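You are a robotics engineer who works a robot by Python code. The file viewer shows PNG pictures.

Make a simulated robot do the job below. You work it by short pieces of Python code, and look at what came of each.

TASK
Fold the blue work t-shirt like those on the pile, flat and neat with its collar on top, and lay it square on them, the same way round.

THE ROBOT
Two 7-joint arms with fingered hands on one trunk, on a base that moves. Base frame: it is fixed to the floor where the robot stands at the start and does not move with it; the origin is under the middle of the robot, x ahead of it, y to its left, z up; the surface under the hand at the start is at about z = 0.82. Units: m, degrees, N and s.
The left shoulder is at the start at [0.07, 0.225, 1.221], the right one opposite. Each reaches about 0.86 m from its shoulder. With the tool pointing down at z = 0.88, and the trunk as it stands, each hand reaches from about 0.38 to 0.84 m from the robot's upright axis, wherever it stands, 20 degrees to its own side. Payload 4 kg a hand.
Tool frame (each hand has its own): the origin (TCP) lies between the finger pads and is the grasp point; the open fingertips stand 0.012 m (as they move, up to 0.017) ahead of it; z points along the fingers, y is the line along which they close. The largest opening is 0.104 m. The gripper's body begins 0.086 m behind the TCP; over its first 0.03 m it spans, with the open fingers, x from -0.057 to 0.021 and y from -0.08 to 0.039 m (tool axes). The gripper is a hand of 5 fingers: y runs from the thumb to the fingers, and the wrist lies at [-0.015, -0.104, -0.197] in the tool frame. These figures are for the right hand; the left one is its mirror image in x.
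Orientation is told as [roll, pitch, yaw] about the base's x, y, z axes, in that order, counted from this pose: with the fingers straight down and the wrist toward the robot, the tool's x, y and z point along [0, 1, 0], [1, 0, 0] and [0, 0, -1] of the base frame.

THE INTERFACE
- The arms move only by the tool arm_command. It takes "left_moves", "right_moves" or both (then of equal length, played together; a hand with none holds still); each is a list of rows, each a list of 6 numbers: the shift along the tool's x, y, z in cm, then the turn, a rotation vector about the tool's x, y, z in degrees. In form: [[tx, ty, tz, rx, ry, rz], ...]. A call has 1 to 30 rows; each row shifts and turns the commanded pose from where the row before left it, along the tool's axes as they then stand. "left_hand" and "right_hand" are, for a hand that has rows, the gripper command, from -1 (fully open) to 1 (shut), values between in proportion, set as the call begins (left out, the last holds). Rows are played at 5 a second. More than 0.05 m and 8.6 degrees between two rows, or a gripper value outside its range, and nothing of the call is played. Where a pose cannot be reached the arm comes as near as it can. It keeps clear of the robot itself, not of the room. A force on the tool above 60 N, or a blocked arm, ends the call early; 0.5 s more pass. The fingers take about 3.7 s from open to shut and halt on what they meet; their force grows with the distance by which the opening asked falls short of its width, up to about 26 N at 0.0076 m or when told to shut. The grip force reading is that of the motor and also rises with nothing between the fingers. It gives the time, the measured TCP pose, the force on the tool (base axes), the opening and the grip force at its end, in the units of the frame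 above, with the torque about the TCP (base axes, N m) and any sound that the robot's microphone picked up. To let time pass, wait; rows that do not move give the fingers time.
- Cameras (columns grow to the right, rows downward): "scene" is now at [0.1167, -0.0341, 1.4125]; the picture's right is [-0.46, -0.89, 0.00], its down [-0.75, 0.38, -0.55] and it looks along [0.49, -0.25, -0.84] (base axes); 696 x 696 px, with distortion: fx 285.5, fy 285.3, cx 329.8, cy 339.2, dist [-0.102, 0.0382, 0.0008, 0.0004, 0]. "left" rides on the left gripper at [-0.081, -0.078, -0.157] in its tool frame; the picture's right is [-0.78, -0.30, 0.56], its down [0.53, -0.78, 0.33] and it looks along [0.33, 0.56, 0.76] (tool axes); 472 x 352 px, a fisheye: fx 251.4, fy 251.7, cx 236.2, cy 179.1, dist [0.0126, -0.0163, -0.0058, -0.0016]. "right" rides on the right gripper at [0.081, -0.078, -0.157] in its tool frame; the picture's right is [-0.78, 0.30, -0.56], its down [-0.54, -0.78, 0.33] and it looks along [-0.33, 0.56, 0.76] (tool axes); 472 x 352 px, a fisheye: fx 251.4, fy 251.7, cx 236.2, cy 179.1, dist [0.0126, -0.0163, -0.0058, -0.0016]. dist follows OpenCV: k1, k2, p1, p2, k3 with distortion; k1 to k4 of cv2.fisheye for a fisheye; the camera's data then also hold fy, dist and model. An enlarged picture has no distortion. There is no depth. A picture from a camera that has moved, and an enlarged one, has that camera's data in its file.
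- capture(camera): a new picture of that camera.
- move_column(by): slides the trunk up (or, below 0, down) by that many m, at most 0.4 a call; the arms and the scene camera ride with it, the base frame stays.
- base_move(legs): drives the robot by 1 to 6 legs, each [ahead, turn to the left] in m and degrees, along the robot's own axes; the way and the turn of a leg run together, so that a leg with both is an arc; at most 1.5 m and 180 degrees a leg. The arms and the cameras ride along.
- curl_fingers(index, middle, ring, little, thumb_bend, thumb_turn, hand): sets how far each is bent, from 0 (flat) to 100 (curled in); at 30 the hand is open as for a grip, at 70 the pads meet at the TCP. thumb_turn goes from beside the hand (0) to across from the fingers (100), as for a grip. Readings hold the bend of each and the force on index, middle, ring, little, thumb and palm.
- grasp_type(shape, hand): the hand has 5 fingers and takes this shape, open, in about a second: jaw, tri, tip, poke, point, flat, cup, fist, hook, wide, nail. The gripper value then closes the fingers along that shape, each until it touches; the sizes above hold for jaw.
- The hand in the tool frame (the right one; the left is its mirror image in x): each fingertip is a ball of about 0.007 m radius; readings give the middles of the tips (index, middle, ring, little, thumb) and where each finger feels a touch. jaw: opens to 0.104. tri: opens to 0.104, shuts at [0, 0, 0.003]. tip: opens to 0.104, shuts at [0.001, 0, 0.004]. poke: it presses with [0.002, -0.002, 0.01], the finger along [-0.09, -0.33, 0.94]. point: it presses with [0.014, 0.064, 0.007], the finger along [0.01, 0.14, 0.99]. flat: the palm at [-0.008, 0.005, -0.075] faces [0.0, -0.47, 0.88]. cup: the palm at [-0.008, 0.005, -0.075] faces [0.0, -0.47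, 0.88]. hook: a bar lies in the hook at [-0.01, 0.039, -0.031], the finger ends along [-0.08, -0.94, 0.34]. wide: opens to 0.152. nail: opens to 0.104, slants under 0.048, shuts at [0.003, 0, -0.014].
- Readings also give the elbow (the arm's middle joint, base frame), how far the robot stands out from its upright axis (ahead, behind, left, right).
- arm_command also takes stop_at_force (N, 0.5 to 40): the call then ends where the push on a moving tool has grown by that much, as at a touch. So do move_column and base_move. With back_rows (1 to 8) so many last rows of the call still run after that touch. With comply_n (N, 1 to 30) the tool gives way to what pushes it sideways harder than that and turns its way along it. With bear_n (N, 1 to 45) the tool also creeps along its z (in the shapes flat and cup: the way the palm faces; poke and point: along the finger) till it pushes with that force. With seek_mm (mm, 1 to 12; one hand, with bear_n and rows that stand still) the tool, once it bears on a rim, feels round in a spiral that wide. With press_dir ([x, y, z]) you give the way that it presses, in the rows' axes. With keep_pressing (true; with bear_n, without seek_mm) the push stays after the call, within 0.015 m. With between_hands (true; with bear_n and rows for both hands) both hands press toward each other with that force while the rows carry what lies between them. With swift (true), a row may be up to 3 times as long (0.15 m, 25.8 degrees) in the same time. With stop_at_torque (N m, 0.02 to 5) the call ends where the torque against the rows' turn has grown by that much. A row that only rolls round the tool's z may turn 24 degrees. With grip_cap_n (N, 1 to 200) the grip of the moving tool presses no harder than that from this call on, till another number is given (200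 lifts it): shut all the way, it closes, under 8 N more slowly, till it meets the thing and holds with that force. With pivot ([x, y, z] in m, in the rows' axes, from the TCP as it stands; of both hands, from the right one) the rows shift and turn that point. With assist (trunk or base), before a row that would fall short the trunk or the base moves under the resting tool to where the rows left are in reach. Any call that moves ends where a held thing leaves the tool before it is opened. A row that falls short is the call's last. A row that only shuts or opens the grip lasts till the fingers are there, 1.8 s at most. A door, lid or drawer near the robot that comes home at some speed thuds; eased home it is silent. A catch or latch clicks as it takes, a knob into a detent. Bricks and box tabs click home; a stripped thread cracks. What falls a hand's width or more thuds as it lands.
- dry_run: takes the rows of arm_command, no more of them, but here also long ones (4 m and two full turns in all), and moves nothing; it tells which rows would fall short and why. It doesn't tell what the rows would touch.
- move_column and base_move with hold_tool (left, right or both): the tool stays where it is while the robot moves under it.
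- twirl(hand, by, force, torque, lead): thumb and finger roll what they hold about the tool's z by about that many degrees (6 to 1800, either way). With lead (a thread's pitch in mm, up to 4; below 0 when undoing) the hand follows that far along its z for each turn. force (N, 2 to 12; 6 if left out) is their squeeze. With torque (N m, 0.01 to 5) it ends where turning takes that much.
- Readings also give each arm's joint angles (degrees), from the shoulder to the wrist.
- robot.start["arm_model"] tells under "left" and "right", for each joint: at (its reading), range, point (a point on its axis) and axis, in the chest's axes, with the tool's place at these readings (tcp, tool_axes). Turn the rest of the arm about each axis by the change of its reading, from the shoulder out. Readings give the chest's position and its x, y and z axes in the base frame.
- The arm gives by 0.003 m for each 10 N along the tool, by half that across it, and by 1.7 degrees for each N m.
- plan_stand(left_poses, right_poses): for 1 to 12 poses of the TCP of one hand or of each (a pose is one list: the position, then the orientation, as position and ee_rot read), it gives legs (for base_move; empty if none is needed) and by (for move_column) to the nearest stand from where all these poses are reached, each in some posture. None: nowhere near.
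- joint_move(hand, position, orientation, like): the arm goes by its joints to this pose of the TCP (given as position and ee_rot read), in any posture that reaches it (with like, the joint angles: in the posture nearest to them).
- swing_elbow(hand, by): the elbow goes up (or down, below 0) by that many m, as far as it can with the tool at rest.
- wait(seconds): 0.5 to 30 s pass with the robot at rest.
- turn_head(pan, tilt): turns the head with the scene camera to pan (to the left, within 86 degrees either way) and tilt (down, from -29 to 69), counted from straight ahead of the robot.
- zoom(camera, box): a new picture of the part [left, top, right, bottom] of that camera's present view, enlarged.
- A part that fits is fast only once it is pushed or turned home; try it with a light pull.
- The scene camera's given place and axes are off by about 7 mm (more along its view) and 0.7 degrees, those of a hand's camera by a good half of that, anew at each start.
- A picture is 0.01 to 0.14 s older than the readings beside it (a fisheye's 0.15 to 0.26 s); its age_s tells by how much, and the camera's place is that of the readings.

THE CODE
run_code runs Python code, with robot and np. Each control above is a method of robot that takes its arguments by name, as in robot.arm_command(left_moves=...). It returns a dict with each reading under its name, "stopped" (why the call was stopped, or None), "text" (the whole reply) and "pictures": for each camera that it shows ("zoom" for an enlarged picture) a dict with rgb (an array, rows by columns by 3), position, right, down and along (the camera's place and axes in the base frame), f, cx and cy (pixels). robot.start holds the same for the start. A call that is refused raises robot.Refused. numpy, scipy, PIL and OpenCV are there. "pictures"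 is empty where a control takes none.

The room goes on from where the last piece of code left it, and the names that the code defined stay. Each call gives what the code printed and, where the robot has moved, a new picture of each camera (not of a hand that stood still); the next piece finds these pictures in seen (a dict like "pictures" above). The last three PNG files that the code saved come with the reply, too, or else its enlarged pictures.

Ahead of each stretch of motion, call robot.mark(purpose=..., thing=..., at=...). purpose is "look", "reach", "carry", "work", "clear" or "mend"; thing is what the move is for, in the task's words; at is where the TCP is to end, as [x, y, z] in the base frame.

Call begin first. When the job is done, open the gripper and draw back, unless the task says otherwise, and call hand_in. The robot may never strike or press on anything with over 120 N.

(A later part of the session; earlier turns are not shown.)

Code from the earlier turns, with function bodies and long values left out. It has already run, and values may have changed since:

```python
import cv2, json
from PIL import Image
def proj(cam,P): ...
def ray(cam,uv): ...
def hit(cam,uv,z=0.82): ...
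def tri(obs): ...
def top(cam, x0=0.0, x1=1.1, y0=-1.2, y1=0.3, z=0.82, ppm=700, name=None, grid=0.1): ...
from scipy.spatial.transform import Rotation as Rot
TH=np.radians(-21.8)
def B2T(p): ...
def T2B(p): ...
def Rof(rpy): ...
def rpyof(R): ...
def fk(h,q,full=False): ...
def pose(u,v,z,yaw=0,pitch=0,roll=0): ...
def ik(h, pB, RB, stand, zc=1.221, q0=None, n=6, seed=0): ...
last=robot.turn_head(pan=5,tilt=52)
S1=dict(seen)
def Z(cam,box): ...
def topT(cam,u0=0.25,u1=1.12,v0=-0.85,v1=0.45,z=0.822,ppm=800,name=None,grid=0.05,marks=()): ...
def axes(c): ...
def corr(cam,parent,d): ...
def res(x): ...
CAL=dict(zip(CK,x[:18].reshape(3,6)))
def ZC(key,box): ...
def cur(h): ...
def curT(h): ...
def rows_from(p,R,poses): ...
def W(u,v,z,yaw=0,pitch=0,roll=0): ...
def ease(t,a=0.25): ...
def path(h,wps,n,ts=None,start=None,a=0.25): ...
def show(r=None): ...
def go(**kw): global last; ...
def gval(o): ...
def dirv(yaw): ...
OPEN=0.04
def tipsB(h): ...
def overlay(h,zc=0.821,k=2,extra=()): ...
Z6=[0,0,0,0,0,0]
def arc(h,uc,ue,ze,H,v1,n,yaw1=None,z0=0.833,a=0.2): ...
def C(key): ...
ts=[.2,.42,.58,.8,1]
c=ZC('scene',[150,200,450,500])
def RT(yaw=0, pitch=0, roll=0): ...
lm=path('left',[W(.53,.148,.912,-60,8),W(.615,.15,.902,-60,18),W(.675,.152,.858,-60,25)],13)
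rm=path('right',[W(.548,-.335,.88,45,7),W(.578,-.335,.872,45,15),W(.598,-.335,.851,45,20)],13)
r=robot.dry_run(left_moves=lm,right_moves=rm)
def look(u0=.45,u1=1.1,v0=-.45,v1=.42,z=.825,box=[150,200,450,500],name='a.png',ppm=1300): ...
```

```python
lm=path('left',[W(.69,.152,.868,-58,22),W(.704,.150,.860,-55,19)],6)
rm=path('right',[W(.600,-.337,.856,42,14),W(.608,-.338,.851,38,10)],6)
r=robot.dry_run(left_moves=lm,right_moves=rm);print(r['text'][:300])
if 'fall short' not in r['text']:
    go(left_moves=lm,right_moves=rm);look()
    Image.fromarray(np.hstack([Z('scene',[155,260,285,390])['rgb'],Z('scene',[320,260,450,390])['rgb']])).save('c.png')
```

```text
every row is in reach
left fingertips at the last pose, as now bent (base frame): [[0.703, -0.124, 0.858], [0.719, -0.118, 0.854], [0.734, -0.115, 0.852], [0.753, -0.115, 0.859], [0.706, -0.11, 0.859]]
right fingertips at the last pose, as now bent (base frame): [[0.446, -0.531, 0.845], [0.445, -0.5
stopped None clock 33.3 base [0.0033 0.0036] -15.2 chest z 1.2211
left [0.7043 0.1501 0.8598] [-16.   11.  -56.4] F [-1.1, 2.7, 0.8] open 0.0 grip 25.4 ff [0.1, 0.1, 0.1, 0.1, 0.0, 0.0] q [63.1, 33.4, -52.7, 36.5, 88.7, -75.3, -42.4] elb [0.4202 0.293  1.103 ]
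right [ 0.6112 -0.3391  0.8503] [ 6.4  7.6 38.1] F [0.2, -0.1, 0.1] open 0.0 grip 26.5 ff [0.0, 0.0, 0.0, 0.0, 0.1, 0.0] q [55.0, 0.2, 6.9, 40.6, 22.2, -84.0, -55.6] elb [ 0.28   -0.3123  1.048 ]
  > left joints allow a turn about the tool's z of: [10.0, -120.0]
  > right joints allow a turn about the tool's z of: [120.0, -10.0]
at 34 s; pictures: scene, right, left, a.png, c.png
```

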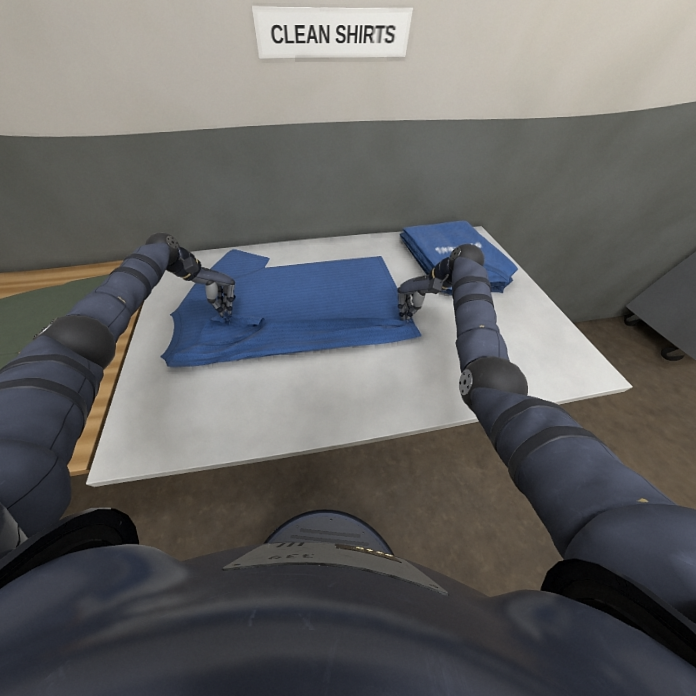

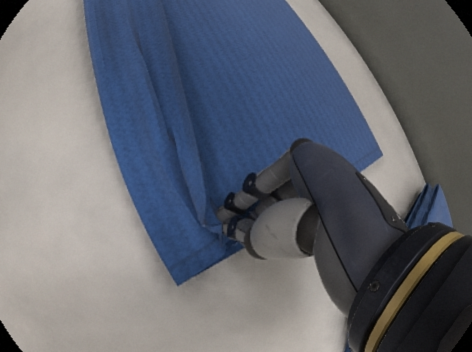

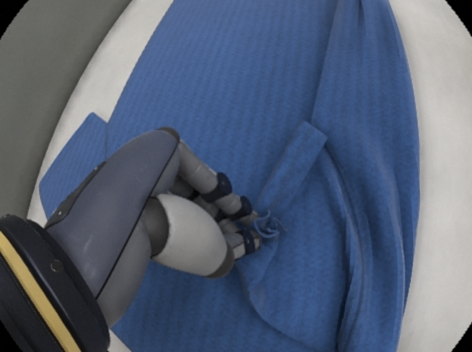

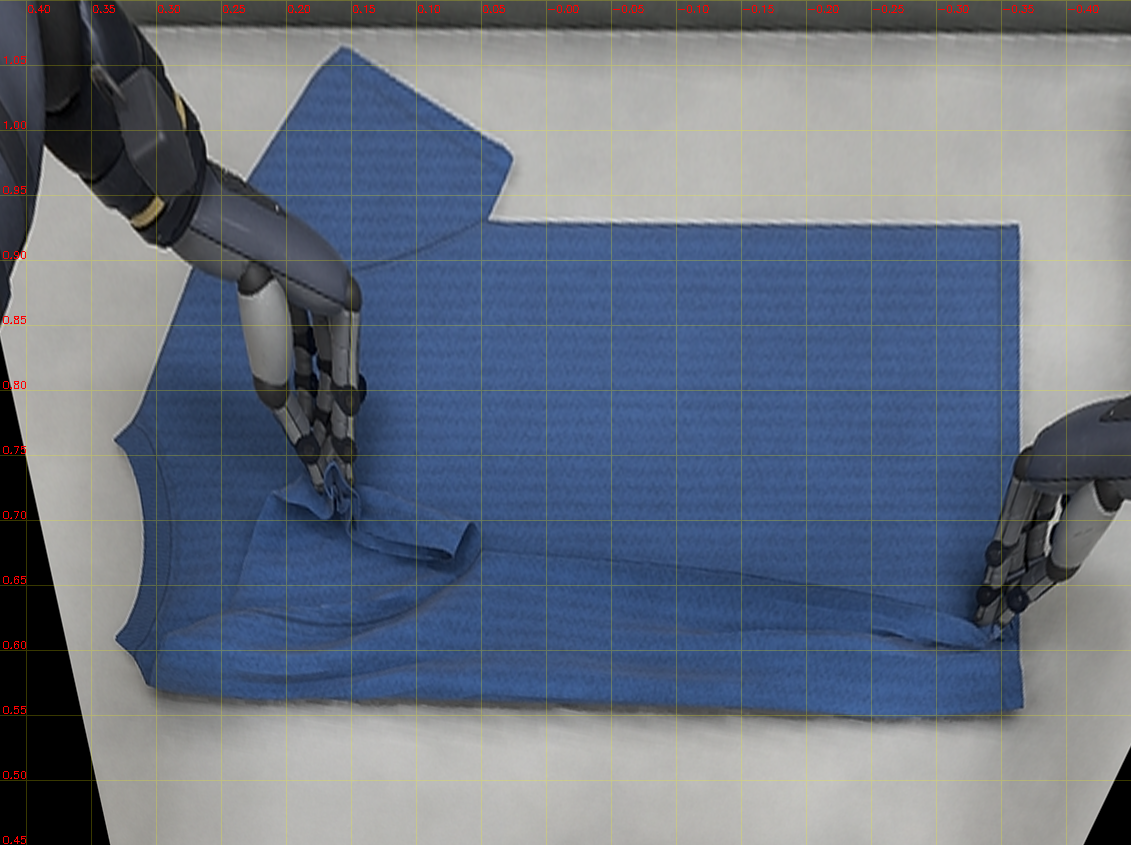

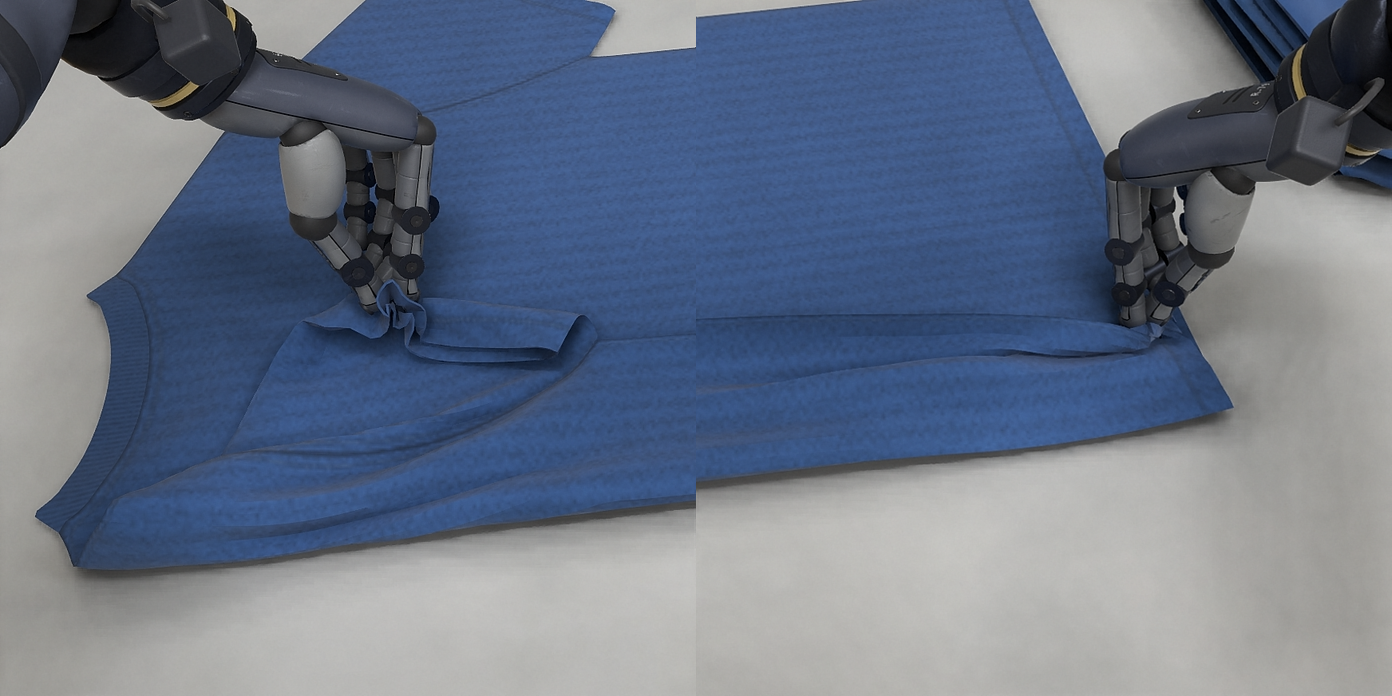

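```python
robot.mark(purpose='clear',thing='blue work t-shirt, near side',at=list(T2B([.73,.15,.93])))
lm=[Z6]*4+path('left',[W(.722,.148,.875,-50,14),W(.74,.146,.93,-35,3)],7)
rm=[Z6]*4+path('right',[W(.63,-.338,.865,32,5),W(.65,-.338,.92,20,0)],7)
r=robot.dry_run(left_moves=lm,right_moves=rm);print(r['text'][:300])
if 'fall short' not in r['text']:
    go(left_moves=lm,right_moves=rm,left_hand=gval(OPEN),right_hand=gval(OPEN));look()
    Image.fromarray(np.hstack([Z('scene',[155,260,285,390])['rgb'],Z('scene',[320,260,450,390])['rgb']])).save('c.png')
```

```text
every row is in reach
left fingertips at the last pose, as now bent (base frame): [[0.736, -0.142, 0.927], [0.751, -0.132, 0.927], [0.763, -0.124, 0.928], [0.778, -0.118, 0.941], [0.734, -0.128, 0.928]]
right fingertips at the last pose, as now bent (base frame): [[0.486, -0.546, 0.915], [0.479, -0.
stopped None clock 37.1 base [0.0033 0.0036] -15.2 chest z 1.2213
left [0.7402 0.1456 0.9297] [ -2.    2.1 -35.2] F [0.1, 1.5, -0.2] open 0.0399 grip 0.1 ff [0.0, 0.0, 0.1, 0.0, 0.1, 0.1] q [62.1, 46.1, -56.8, 67.6, 72.8, -59.0, -5.4] elb [0.3957 0.3597 1.118 ]
right [ 0.6497 -0.3376  0.9202] [-0.2  0.4 20. ] F [0.7, -0.4, -0.7] open 0.0393 grip 0.1 ff [0.1, 0.1, 0.0, 0.1, 0.0, 0.0] q [51.5, 1.4, -2.2, 58.5, 22.6, -78.8, -32.5] elb [ 0.2678 -0.314   1.032 ]
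  > left joints allow a turn about the tool's z of: [50.0, -120.0]
  > right joints allow a turn about the tool's z of: [110.0, -30.0]
at 37 s; pictures: scene, right, left, a.png, c.png
```

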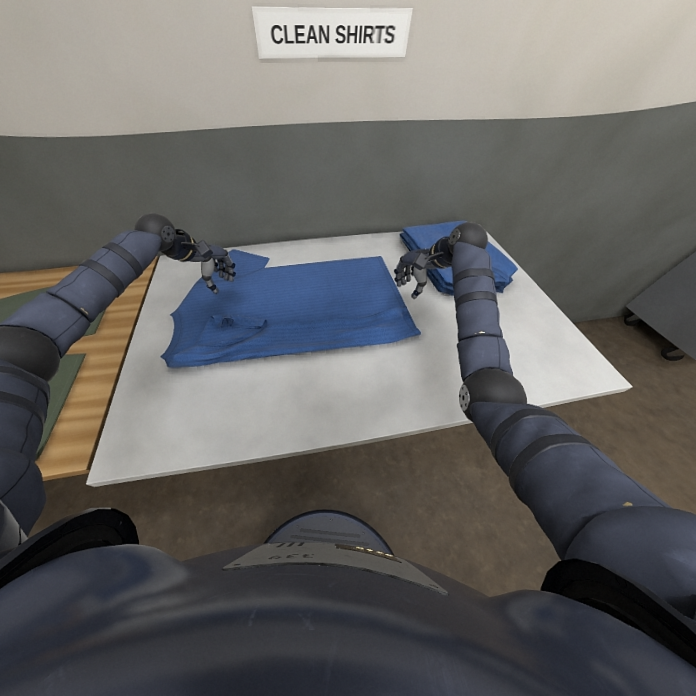

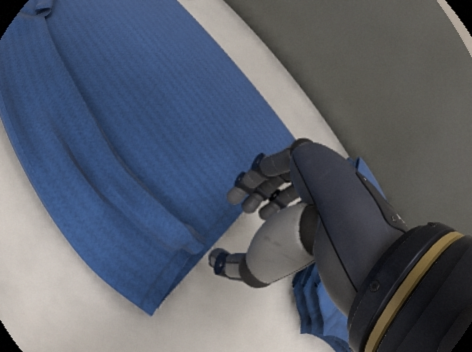

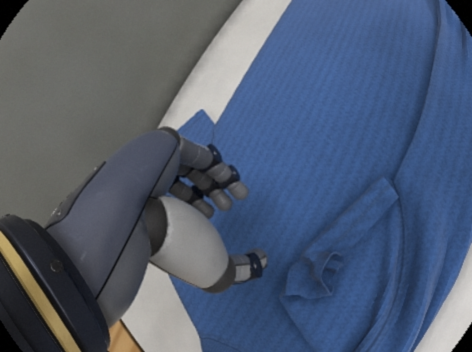

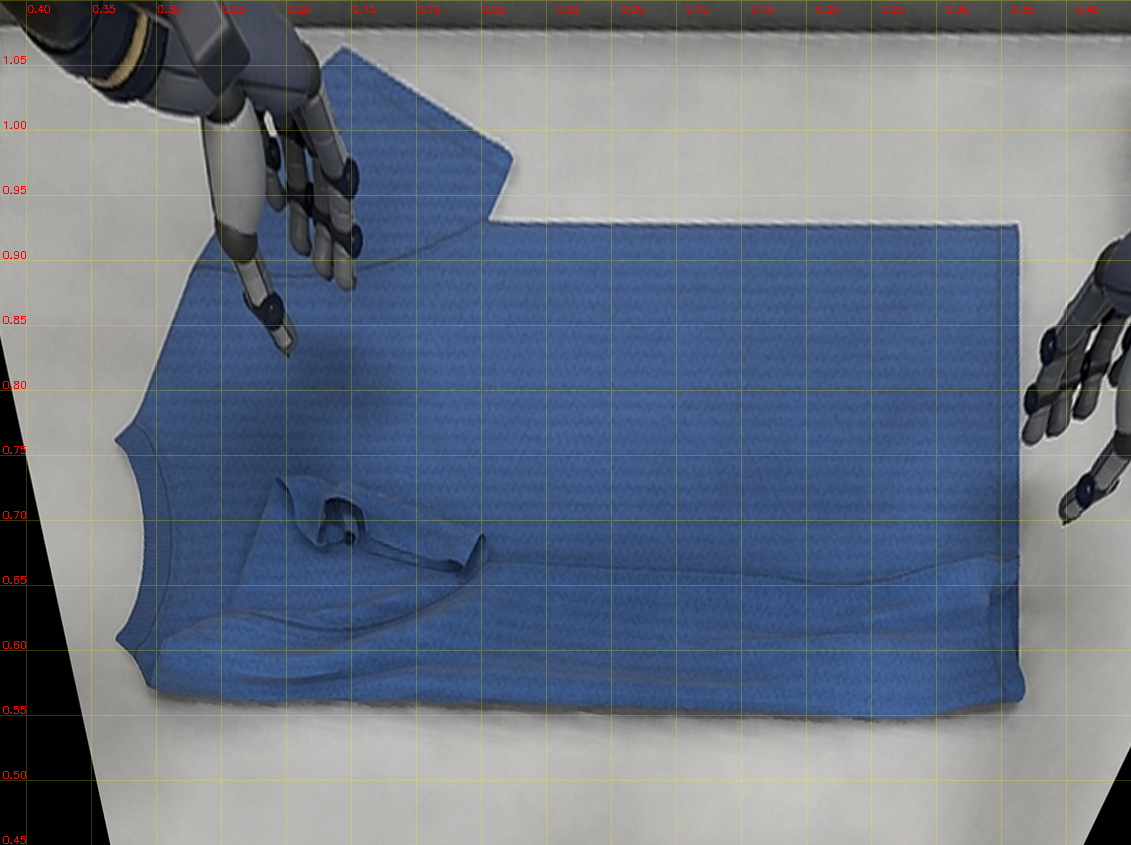

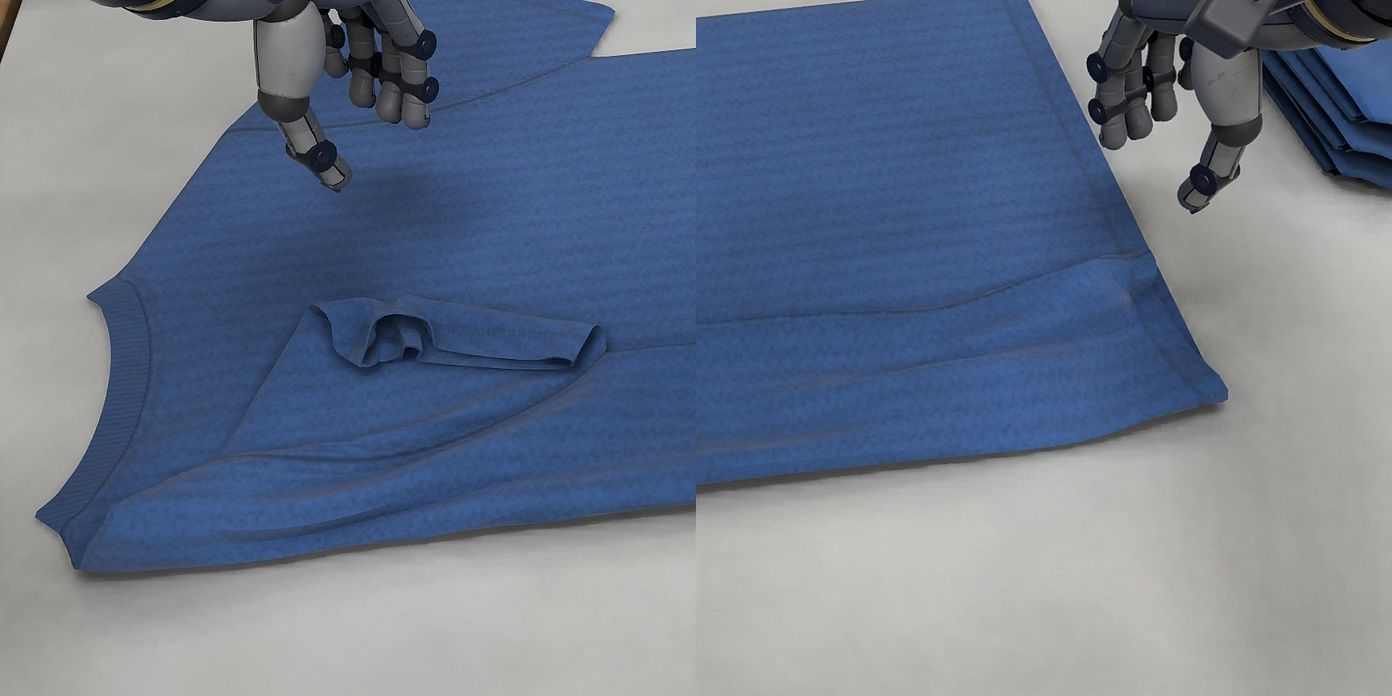

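```python
robot.mark(purpose='work',thing='blue work t-shirt, brush the near sleeve flat',at=list(T2B([.83,.10,.90])))
wp=[W(.675,.160,.895,-28,-10),W(.648,.165,.853,-22,-15),W(.672,.158,.8405,-20,-15),W(.74,.138,.8405,-20,-15),W(.795,.122,.844,-18,-15),W(.825,.12,.90,-10,-12)]
lm=path('left',wp,24,ts=[.15,.30,.40,.62,.82,1],a=.12)
r=robot.dry_run(left_moves=lm);print(r['text'][:300])
if 'fall short' not in r['text']:
    go(left_moves=lm,left_hand=gval(.008));look()
    Image.fromarray(Z('scene',[155,260,285,390])['rgb']).save('c.png')
```

```text
every row is in reach
left fingertips at the last pose, as now bent (base frame): [[0.832, -0.214, 0.902], [0.84, -0.199, 0.902], [0.848, -0.184, 0.907], [0.855, -0.172, 0.919], [0.788, -0.18, 0.891]]
stopped None clock 42.5 base [0.0033 0.0036] -15.2 chest z 1.222
left [0.8249 0.1215 0.8998] [  2.3 -11.8 -10.3] F [1.2, 0.8, -0.8] open 0.0071 grip 0.1 ff [0.1, 0.0, 0.0, 0.1, 0.0, 0.0] q [59.9, 34.4, -57.1, 57.5, 36.5, -44.9, 31.5] elb [0.4119 0.3004 1.09  ]
right [ 0.6494 -0.3374  0.9201] [-0.2  0.4 20.1] F [1.0, -0.6, -0.1] open 0.0393 grip 0.0 ff [0.0, 0.1, 0.0, 0.1, 0.0, 0.0] q [51.5, 1.4, -2.2, 58.4, 22.6, -78.8, -32.6] elb [ 0.2674 -0.3131  1.032 ]
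  > left joints allow a turn about the tool's z of: [50.0, -70.0]
at 42 s; pictures: scene, left, a.png, c.png
```

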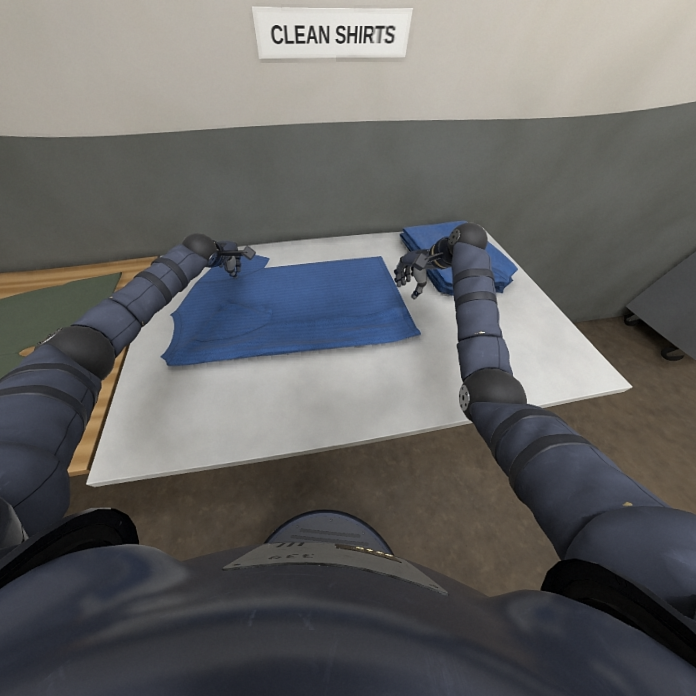

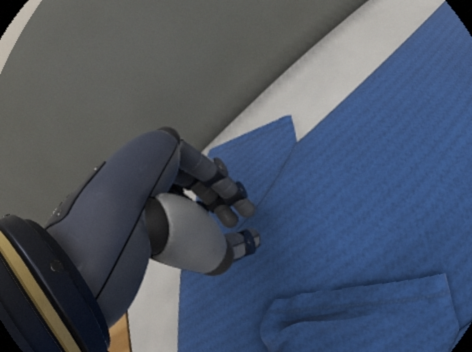

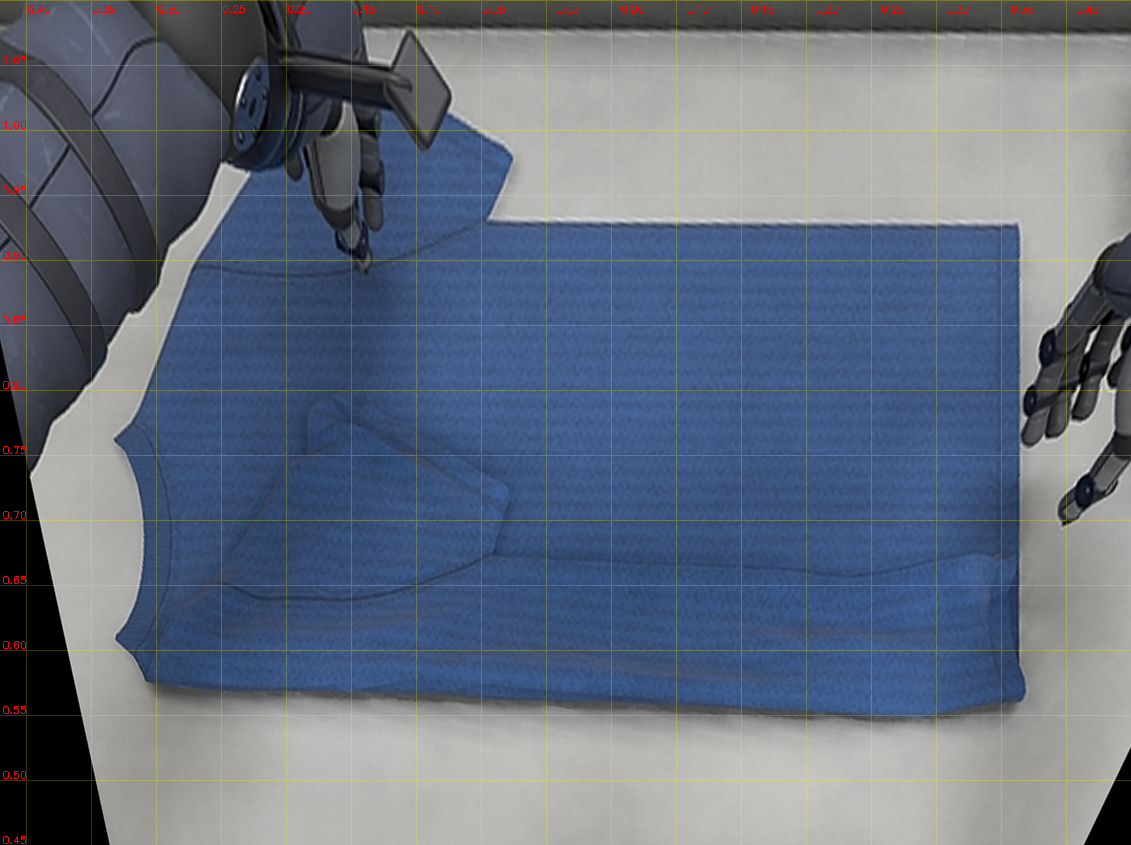

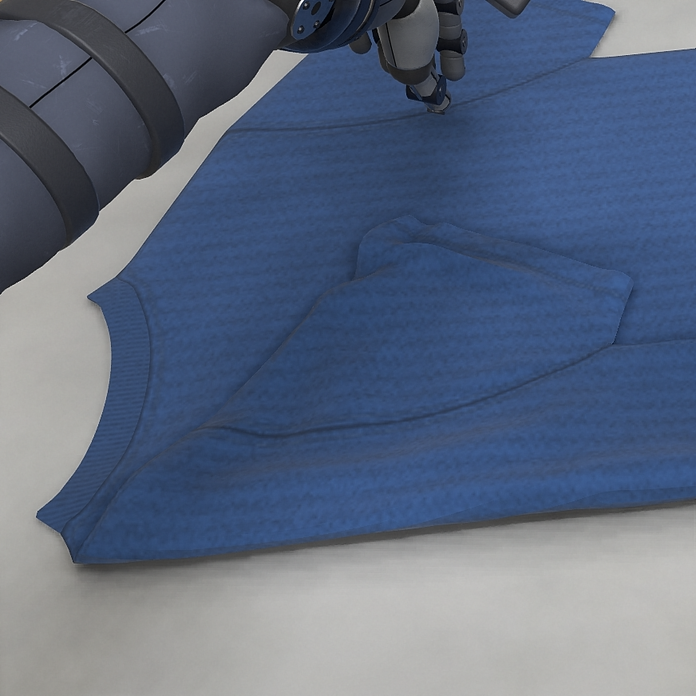

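```python
robot.mark(purpose='reach',thing='blue work t-shirt, far sleeve and hem corner',at=list(T2B([1.02,.148,.84])))
t0=last['clock']
last=robot.base_move(legs=[[0.155,0]]);show();print(last['clock']-t0,last['stands out'])
```

```text
stopped None clock 44.5 base [ 0.1593 -0.0449] -15.3 chest z 1.222
left [0.9826 0.0773 0.9011] [  2.3 -11.8 -10. ] F [0.0, -0.2, 1.3] open 0.0071 grip 0.1 ff [0.0, 0.0, 0.0, 0.0, 0.0, 0.1] q [60.0, 34.3, -57.1, 57.4, 36.1, -45.3, 32.1] elb [0.5706 0.2562 1.09  ]
right [ 0.8058 -0.3811  0.9212] [-0.3  0.1 20. ] F [1.0, 0.4, -0.4] open 0.0391 grip 0.0 ff [0.0, 0.0, 0.0, 0.0, 0.1, 0.1] q [51.2, 1.4, -2.1, 58.8, 22.6, -78.7, -32.7] elb [ 0.4249 -0.3567  1.031 ]
2.0 [0.81, 0.27, 0.47, 0.31]
at 45 s; pictures: scene, right, left
```

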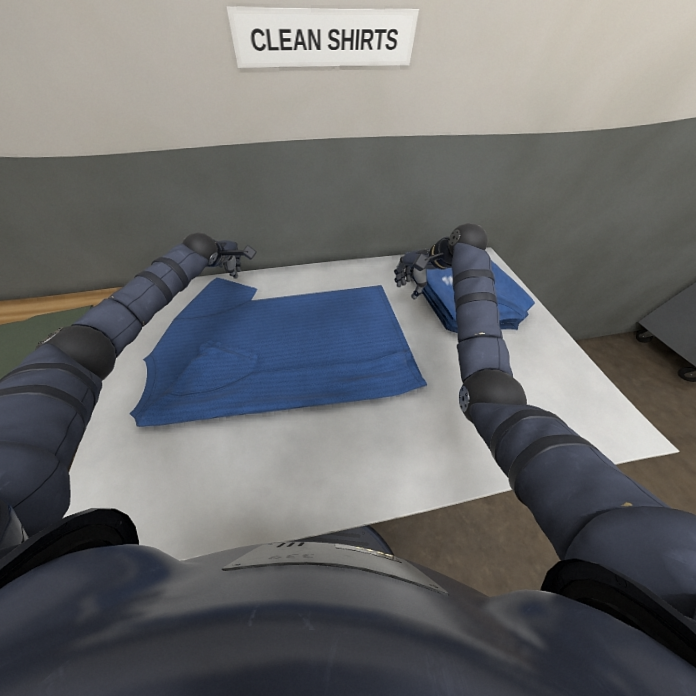

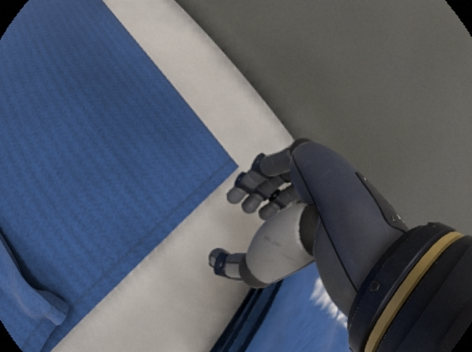

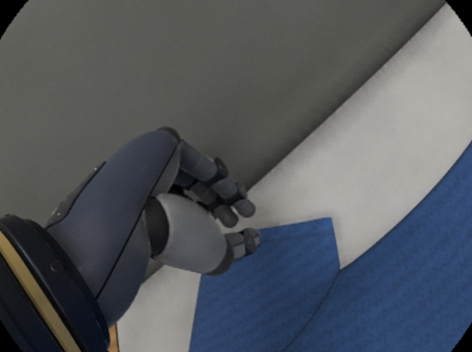

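```python
c=look(box=[120,230,450,560],v1=.42)
cs=C('scene')
print('sign',[B2T(tri([(corr(S1['scene'],S1['scene'],CAL['scene']),a),(cs,b)])[0]) for a,b in [((251,6),(226,6)),((413,8),(419,9)),((259,58),(237,68)),((406,57),(411,65))]])
print('far hem by right cam',B2T(hit(C('right'),(238,166),.821)),'far_low by left cam',B2T(hit(C('left'),(331,218),.821)),B2T(hit(C('left'),(340,269),.821)))
for st in [(.159,-.045,-15.3),(.19,-.053,-15.3),(.212,-.06,-15.3)]:
    for h,u,v,yw in [('left',1.018,.147,-25),('left',1.02,.15,-10),('right',.90,-.335,-25),('right',.90,-.335,0)]:
        q,e,P=ik(h,T2B([u,v,.833]),RT(yw),st,q0=last[h+'_joint angles'],n=1)
        print(st,h,u,v,yw,q.round(0),round(e,4))
```

```text
sign [array([ 1.0643, -0.0274,  1.4192]), array([ 1.337 , -0.505 ,  1.4161]), array([ 1.0269, -0.0285,  1.3461]), array([ 1.2587, -0.4773,  1.3226])]
far hem by right cam [ 0.9372 -0.362   0.821 ] far_low by left cam [0.9846 0.0269 0.821 ] [0.9385 0.0467 0.821 ]
(0.159, -0.045, -15.3) left 1.018 0.147 -25 [ 69.  21. -51.   7.  80. -38. -38.] 0.0191
(0.159, -0.045, -15.3) left 1.02 0.15 -10 [ 70.  20. -65.   7.  78. -35. -14.] 0.0134
(0.159, -0.045, -15.3) right 0.9 -0.335 -25 [ 69. -12.  -7.   7. -18. -41.  34.] 0.0122
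(0.159, -0.045, -15.3) right 0.9 -0.335 0 [ 69.  -8. -15.   7.  17. -37.  -8.] 0.0122
(0.19, -0.053, -15.3) left 1.018 0.147 -25 [ 69.  23. -53.   7.  83. -43. -40.] 0.002
(0.19, -0.053, -15.3) left 1.02 0.15 -10 [ 63.  27. -47.  25.  56. -43.  -4.] 0.0
(0.19, -0.053, -15.3) right 0.9 -0.335 -25 [ 59.  -8. -23.  28.  -5. -54.  34.] 0.0
(0.19, -0.053, -15.3) right 0.9 -0.335 0 [ 62.  -0. -40.  28.  32. -47.   4.] 0.0
(0.212, -0.06, -15.3) left 1.018 0.147 -25 [ 60.  33. -49.  33.  71. -46. -23.] 0.0
(0.212, -0.06, -15.3) left 1.02 0.15 -10 [ 58.  35. -51.  41.  55. -45.   7.] 0.0
(0.212, -0.06, -15.3) right 0.9 -0.335 -25 [ 52.  -5. -27.  43.  -3. -62.  36.] 0.0
(0.212, -0.06, -15.3) right 0.9 -0.335 0 [ 54.   2. -34.  44.  24. -55.   7.] 0.0
at 45 s; pictures: a.png
```

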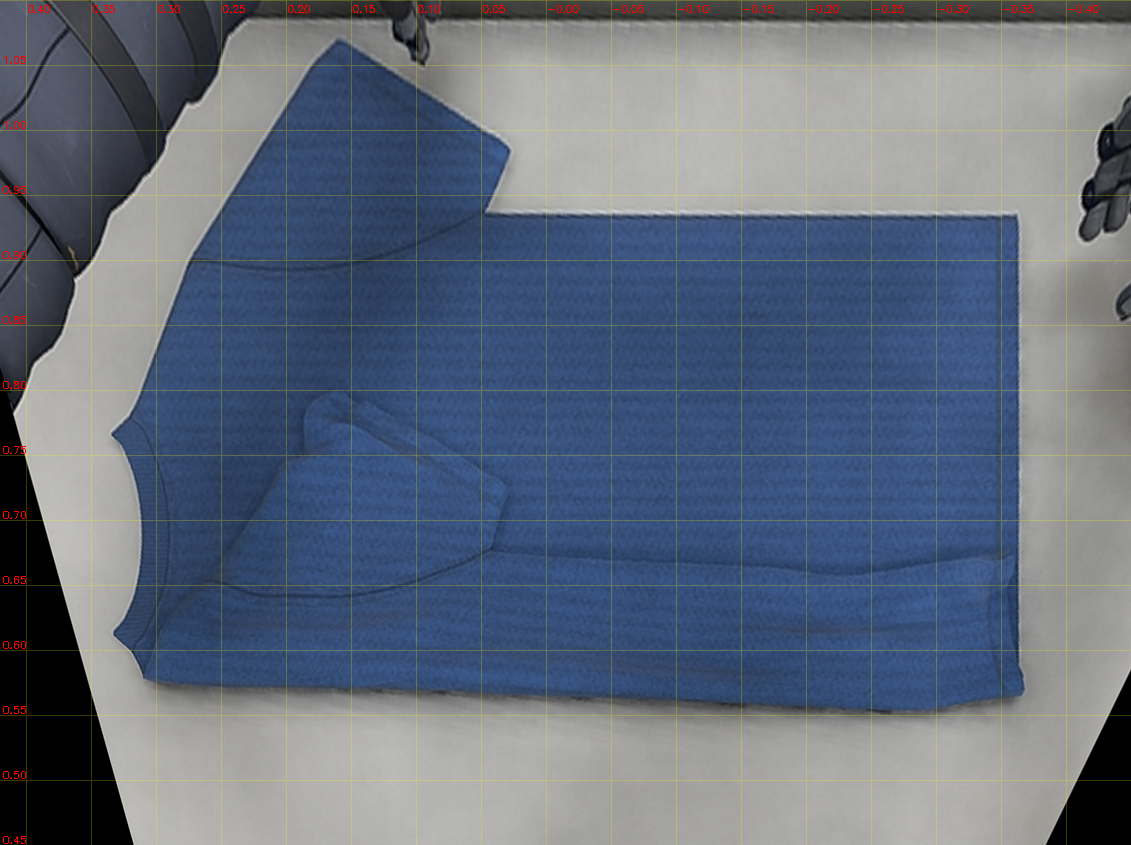

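```python
w=ZC('scene',[560,270,696,406]);Image.fromarray(w['rgb']).save('a.png')
def band(c,cols):
    g=c['rgb'].astype(float).mean(2);out=[]
    for x in cols:
        col=cv2.GaussianBlur(g,(0,0),1)[80:200,x];d=np.diff(col);i=np.argmin(d);out.append((x,80+i+.5))
    return out
c1=corr(S1['scene'],S1['scene'],CAL['scene'])
A=[];b=[]
for c in (c1,cs):
    for uv in band(c,[30,100,200,260,450,520,600,660]):
        d=B2T(ray(c,uv));p=B2T(c['position']);m=d[2]/d[0];A.append([m,-1]);b.append(m*p[0]-p[2])
print(np.array(A)[:,0],np.linalg.lstsq(np.array(A),np.array(b),rcond=None)[0])
print([B2T(hit(cs,uv,0)) for uv in [(580,343),(610,337),(635,333)]])
```

```text
[-0.2278 -0.2301 -0.2292 -0.2323 -0.2344 -0.2355 -0.2348 -0.2361 -0.2718 -0.2732 -0.2734 -0.2728 -0.2756 -0.2772 -0.2787 -0.2788] [1.1401 1.1873]
[array([ 1.0606, -1.9398,  0.    ]), array([ 1.0682, -2.1966,  0.    ]), array([ 1.0681, -2.4053,  0.    ])]
at 45 s; pictures: a.png
```

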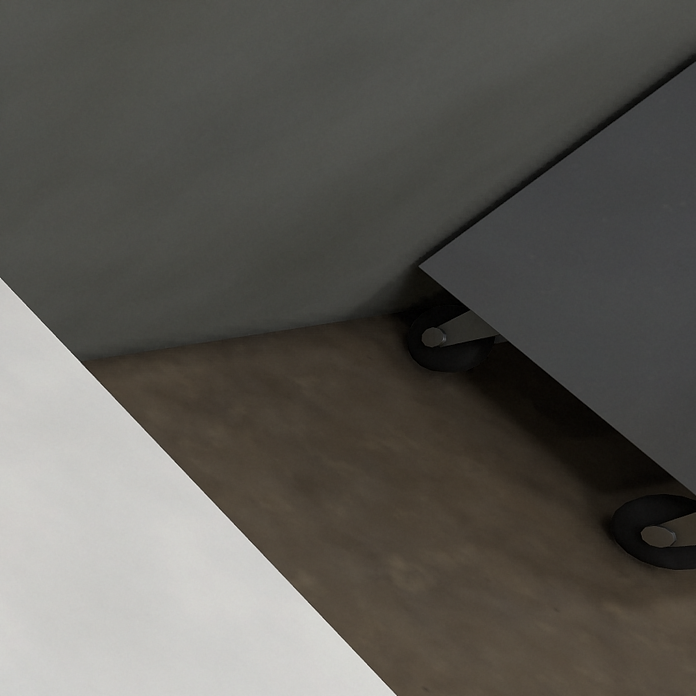

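```python
last=robot.base_move(legs=[[0.05,0]],hold_tool='left');show()
c=ZC('scene',[120,240,450,570]);Image.fromarray(c['rgb']).save('b.png')
topT(c,u0=.45,u1=1.1,v0=-.45,v1=.42,z=.822,ppm=1300,name='a.png')
```

```text
stopped None clock 46.2 base [ 0.2078 -0.0541] -15.2 chest z 1.222
left [0.9846 0.0771 0.8995] [  2.3 -11.7  -9.9] F [1.0, 1.1, -0.7] open 0.0071 grip 0.0 ff [0.1, 0.0, 0.0, 0.1, 0.0, 0.0] q [53.5, 42.6, -55.5, 74.7, 32.1, -50.4, 40.0] elb [0.5933 0.2912 1.08  ]
right [ 0.8569 -0.3946  0.9201] [-0.3  0.2 20.1] F [-1.5, -0.8, -0.2] open 0.0391 grip 0.1 ff [0.0, 0.0, 0.0, 0.0, 0.0, 0.0] q [51.2, 1.4, -2.1, 58.8, 22.6, -78.7, -32.7] elb [ 0.4744 -0.3703  1.031 ]
at 46 s; pictures: scene, right, b.png, a.png
```

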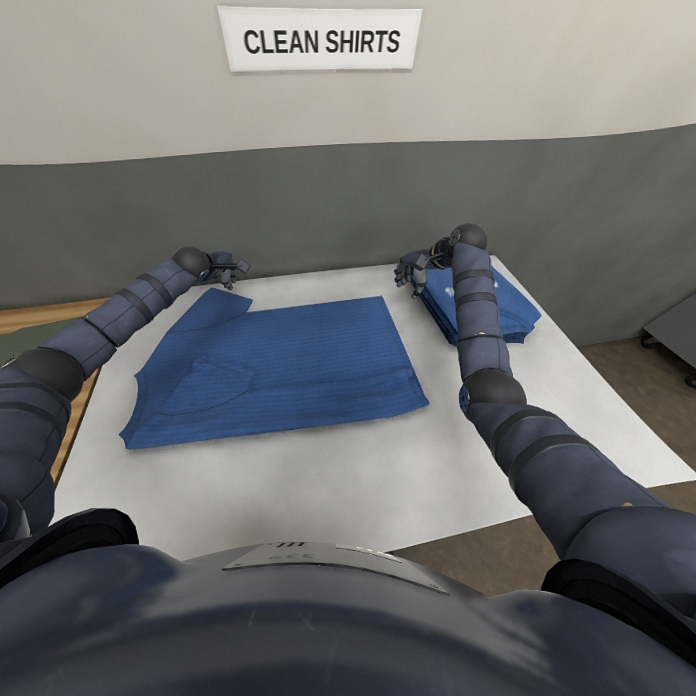

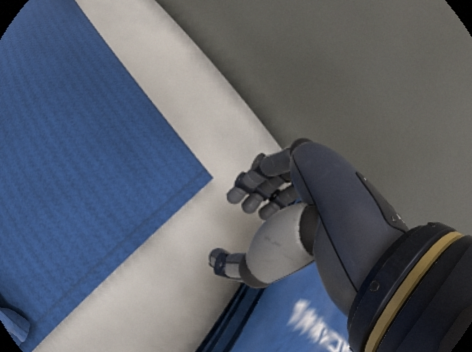

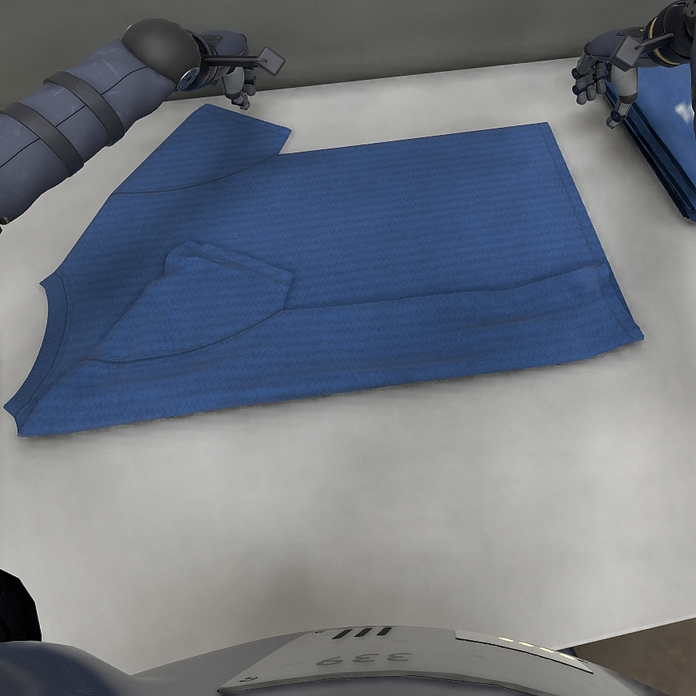

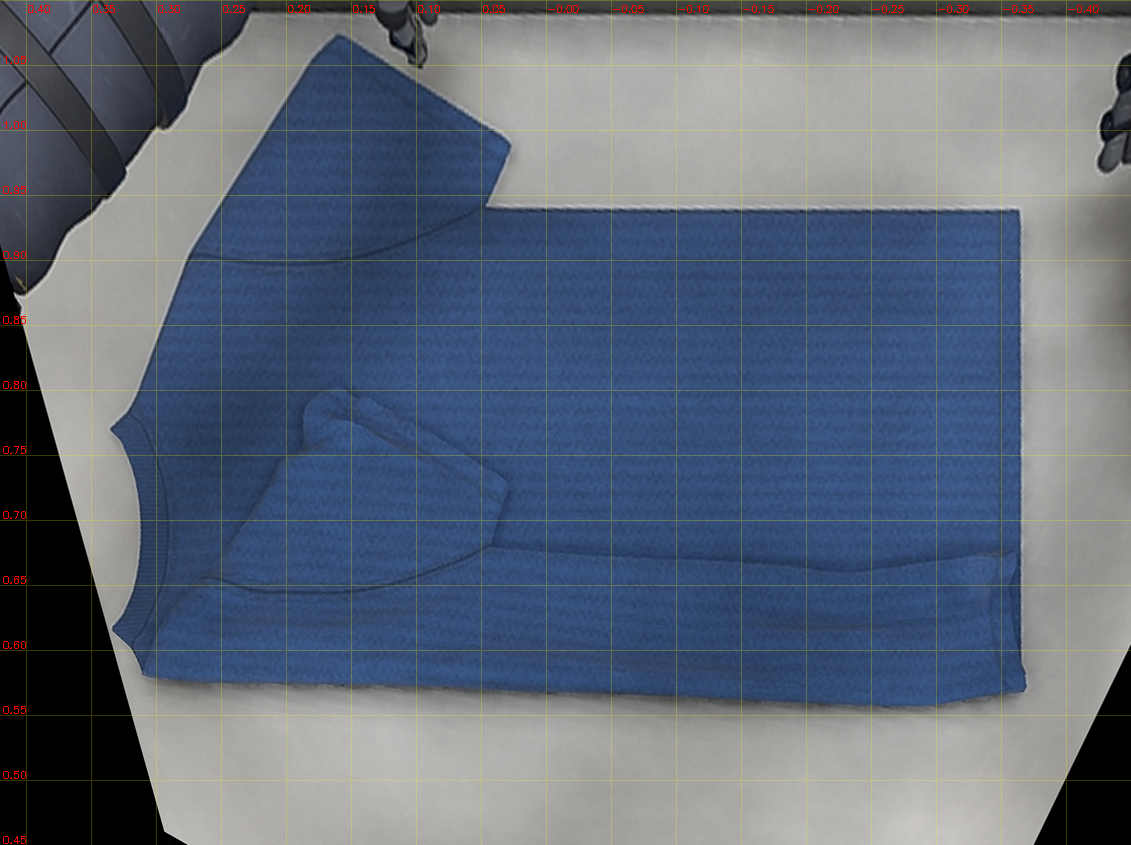

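```python
OPEN=0.036
def Wt(u,v,z,yaw,rx=-1.2):
    p,R=W(u,v,z,yaw);return p,R@Rot.from_euler('x',rx,degrees=True).as_matrix()
gL=np.array([1.0205,.134]);gR=np.array([.9065,-.333])
lm=path('left',[Wt(*gL,.852,-20)],8);rm=path('right',[W(.89,-.35,.885,-15),Wt(*gR,.852,-30)],8)
r=robot.dry_run(left_moves=lm+[[0,0,2,0,0,0]],right_moves=rm+[[0,0,2,0,0,0]]);print(r['text'][:300])
if 'fall short' not in r['text']:
    print(np.abs(np.array(rm))[:,3:].max(0))
    if np.linalg.norm(np.array(rm)[:,3:],axis=1).max()>8.5:
        lm=path('left',[Wt(*gL,.852,-20)],11);rm=path('right',[W(.89,-.35,.885,-15),Wt(*gR,.852,-30)],11)
    go(left_moves=lm,right_moves=rm,left_hand=gval(OPEN),right_hand=gval(OPEN))
    Image.fromarray(np.hstack([overlay('left')[200:,200:800],overlay('right')[200:,200:800]])).save('a.png')
    print(last['left_fingertips'],last['right_fingertips'])
```

```text
every row is in reach
left fingertips at the last pose, as now bent (base frame): [[1.001, -0.266, 0.829], [1.013, -0.254, 0.829], [1.024, -0.241, 0.833], [1.036, -0.232, 0.845], [0.988, -0.247, 0.829]]
right fingertips at the last pose, as now bent (base frame): [[0.74, -0.663, 0.829], [0.727, -0.6
[0.576  0.0896 8.9345]
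stopped None clock 48.8 base [ 0.2077 -0.0539] -15.2 chest z 1.2224
left [1.0197 0.1347 0.8525] [  0.   -1.2 -19.9] F [1.6, 1.8, 0.0] open 0.0348 grip 0.0 ff [0.1, 0.0, 0.0, 0.0, 0.1, 0.0] q [61.0, 34.9, -54.8, 39.8, 66.5, -44.7, -7.5] elb [0.6223 0.2457 1.097 ]
right [ 0.9062 -0.3328  0.8531] [  0.1  -1.3 -29.9] F [1.2, -0.9, -1.4] open 0.036 grip 0.1 ff [0.1, 0.0, 0.0, 0.0, 0.0, 0.0] q [56.1, -3.6, -34.5, 41.1, 0.1, -63.6, 45.2] elb [ 0.4967 -0.3344  1.053 ]
  > left joints allow a turn about the tool's z of: [10.0, -70.0]
  > right joints allow a turn about the tool's z of: [20.0, -60.0]
[[-0.0061, 0.0247, 0.0043], [0.0112, 0.0256, 0.0038], [0.028, 0.0241, -0.0003], [0.0427, 0.027, -0.0114], [-0.0003, -0.0254, 0.0035]] [[0.0056, 0.0247, 0.0046], [-0.0107, 0.0252, 0.0042], [-0.0263, 0.0258, -0.0005], [-0.0433, 0.0273, -0.0125], [0.0005, -0.0264, 0.0028]]
at 49 s; pictures: scene, right, left, a.png
```

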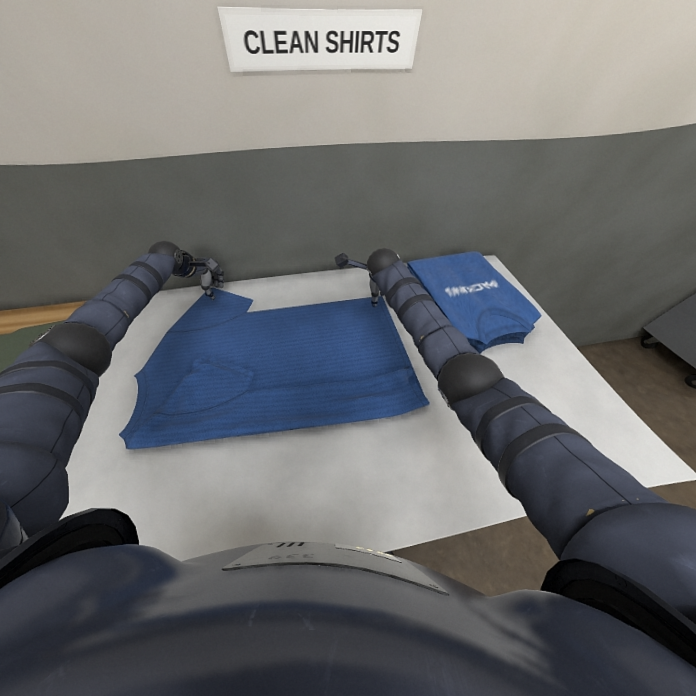

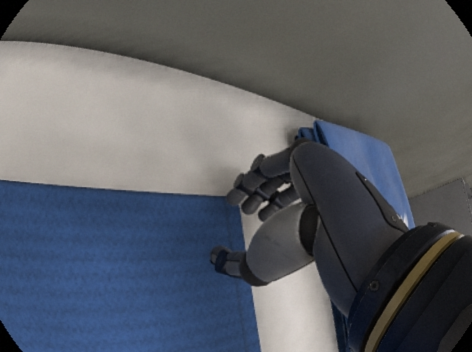

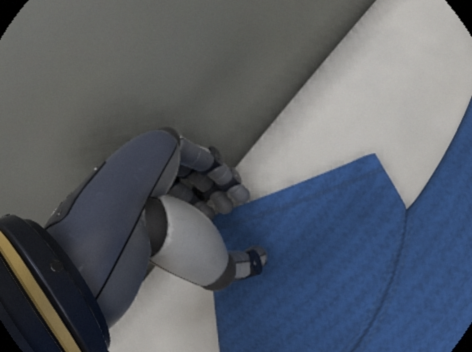

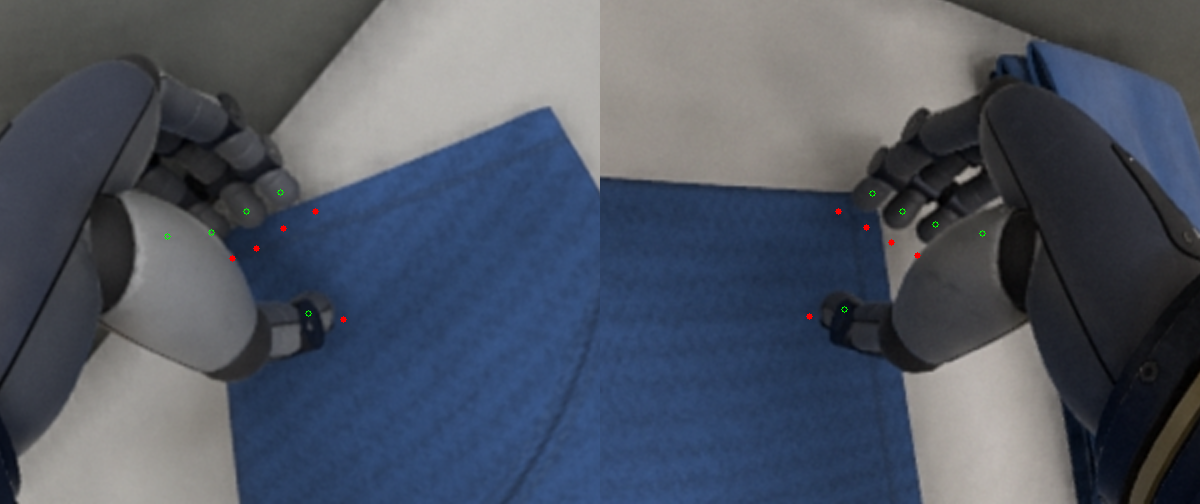

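```python
rows=[[0,0,0.25,0,0,0]]*3+[Z6]*6
go(left_moves=rows,right_moves=rows,bear_n=7)
rows=[[0,-0.13,0,0,0,0]]*6+[Z6]*4
go(left_moves=rows,right_moves=rows,bear_n=7,left_hand=1,right_hand=1)
print(last['left_fingertips'],last['right_fingertips'])
def hz(name='b.png'):
    a=Z('left',[150,110,350,310]);b=Z('right',[130,120,330,320]);Image.fromarray(np.hstack([a['rgb'],b['rgb']])).save(name)
hz('c.png')
robot.mark(purpose='work',thing='blue work t-shirt, fold the far side in',at=list(T2B([.66,.135,.86])))
pL,_=curT('left');pR,_=curT('right')
lm=path('left',[W(pL[0]-.006,pL[1],.86,-20),W(pL[0]-.035,pL[1],.895,-20,-5)],5)
rm=path('right',[W(pR[0]-.002,pR[1],.848,-30),W(pR[0]-.012,pR[1],.865,-28,-5)],5)
go(left_moves=lm,right_moves=rm);hz();c=look(box=[110,240,450,580])
```

```text
stopped None clock 51.1 base [ 0.2077 -0.0539] -15.2 chest z 1.2225
left [1.0198 0.1341 0.8325] [  0.   -1.3 -19.9] F [2.4, 3.6, 7.0] open 0.0372 grip 0.0 ff [0.1, 0.1, 0.0, 0.0, 0.0, 0.1] q [60.4, 32.1, -53.8, 34.3, 67.8, -42.1, -11.5] elb [0.6238 0.2312 1.09  ]
right [ 0.9064 -0.3322  0.834 ] [  0.2  -1.4 -29.8] F [0.9, -1.3, 7.6] open 0.0345 grip 0.1 ff [0.0, 0.0, 0.0, 0.0, 0.1, 0.0] q [56.3, -4.8, -34.6, 36.0, -0.5, -59.3, 45.9] elb [ 0.4986 -0.3283  1.054 ]
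  > left_mean force: [2.3, 3.47, 4.85]
  > right_mean force: [0.83, -1.26, 5.7]
  > left joints allow a turn about the tool's z of: [0.0, -70.0]
  > right joints allow a turn about the tool's z of: [20.0, -50.0]
stopped None clock 53.7 base [ 0.2077 -0.0539] -15.2 chest z 1.2224
left [1.013  0.1363 0.8332] [  0.   -1.6 -19.9] F [0.3, 1.9, 6.6] open 0.0 grip 26.7 ff [0.1, 0.1, 0.1, 0.1, 0.0, 0.0] q [58.7, 34.5, -54.0, 39.3, 66.4, -42.3, -8.2] elb [0.6168 0.2456 1.087 ]
right [ 0.8993 -0.3284  0.8329] [  0.1  -1.5 -29.8] F [0.4, -0.1, 4.3] open 0.0 grip 26.5 ff [0.0, 0.0, 0.1, 0.1, 0.1, 0.0] q [54.2, -3.9, -34.9, 40.4, -1.1, -61.4, 46.5] elb [ 0.4912 -0.3313  1.044 ]
  > left_mean force: [0.34, 2.21, 6.97]
  > right_mean force: [-0.61, -0.05, 5.7]
  > left joints allow a turn about the tool's z of: [10.0, -70.0]
  > right joints allow a turn about the tool's z of: [20.0, -60.0]
[[-0.0054, 0.004, 0.0041], [0.0096, 0.002, 0.0047], [0.0272, -0.0014, -0.0004], [0.042, 0.0021, -0.0115], [0.0004, -0.0088, 0.0046]] [[0.0069, 0.0002, 0.0024], [-0.011, 0.0008, 0.0033], [-0.0265, 0.0, 0.0009], [-0.0438, 0.0015, -0.0116], [-0.0021, 0.0019, 0.0025]]
stopped None clock 55.5 base [ 0.2077 -0.0539] -15.2 chest z 1.2217
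left [0.9782 0.1365 0.8893] [  1.7  -4.3 -20.1] F [0.1, 0.9, 0.2] open 0.0 grip 25.7 ff [0.0, 0.0, 0.0, 0.0, 0.0, 0.0] q [55.0, 47.5, -54.5, 67.1, 57.1, -47.7, 10.7] elb [0.5872 0.3146 1.096 ]
right [ 0.8878 -0.3287  0.8596] [  2.2  -4.  -28.2] F [-0.4, -2.2, 0.4] open 0.0 grip 2.7 ff [0.0, 0.0, 0.1, 0.0, 0.1, 0.0] q [50.3, 2.2, -38.1, 56.4, 2.5, -66.8, 47.3] elb [ 0.4707 -0.361   1.023 ]
  > left joints allow a turn about the tool's z of: [50.0, -110.0]
  > right joints allow a turn about the tool's z of: [40.0, -80.0]
at 56 s; pictures: scene, right, left, c.png, b.png, a.png
```

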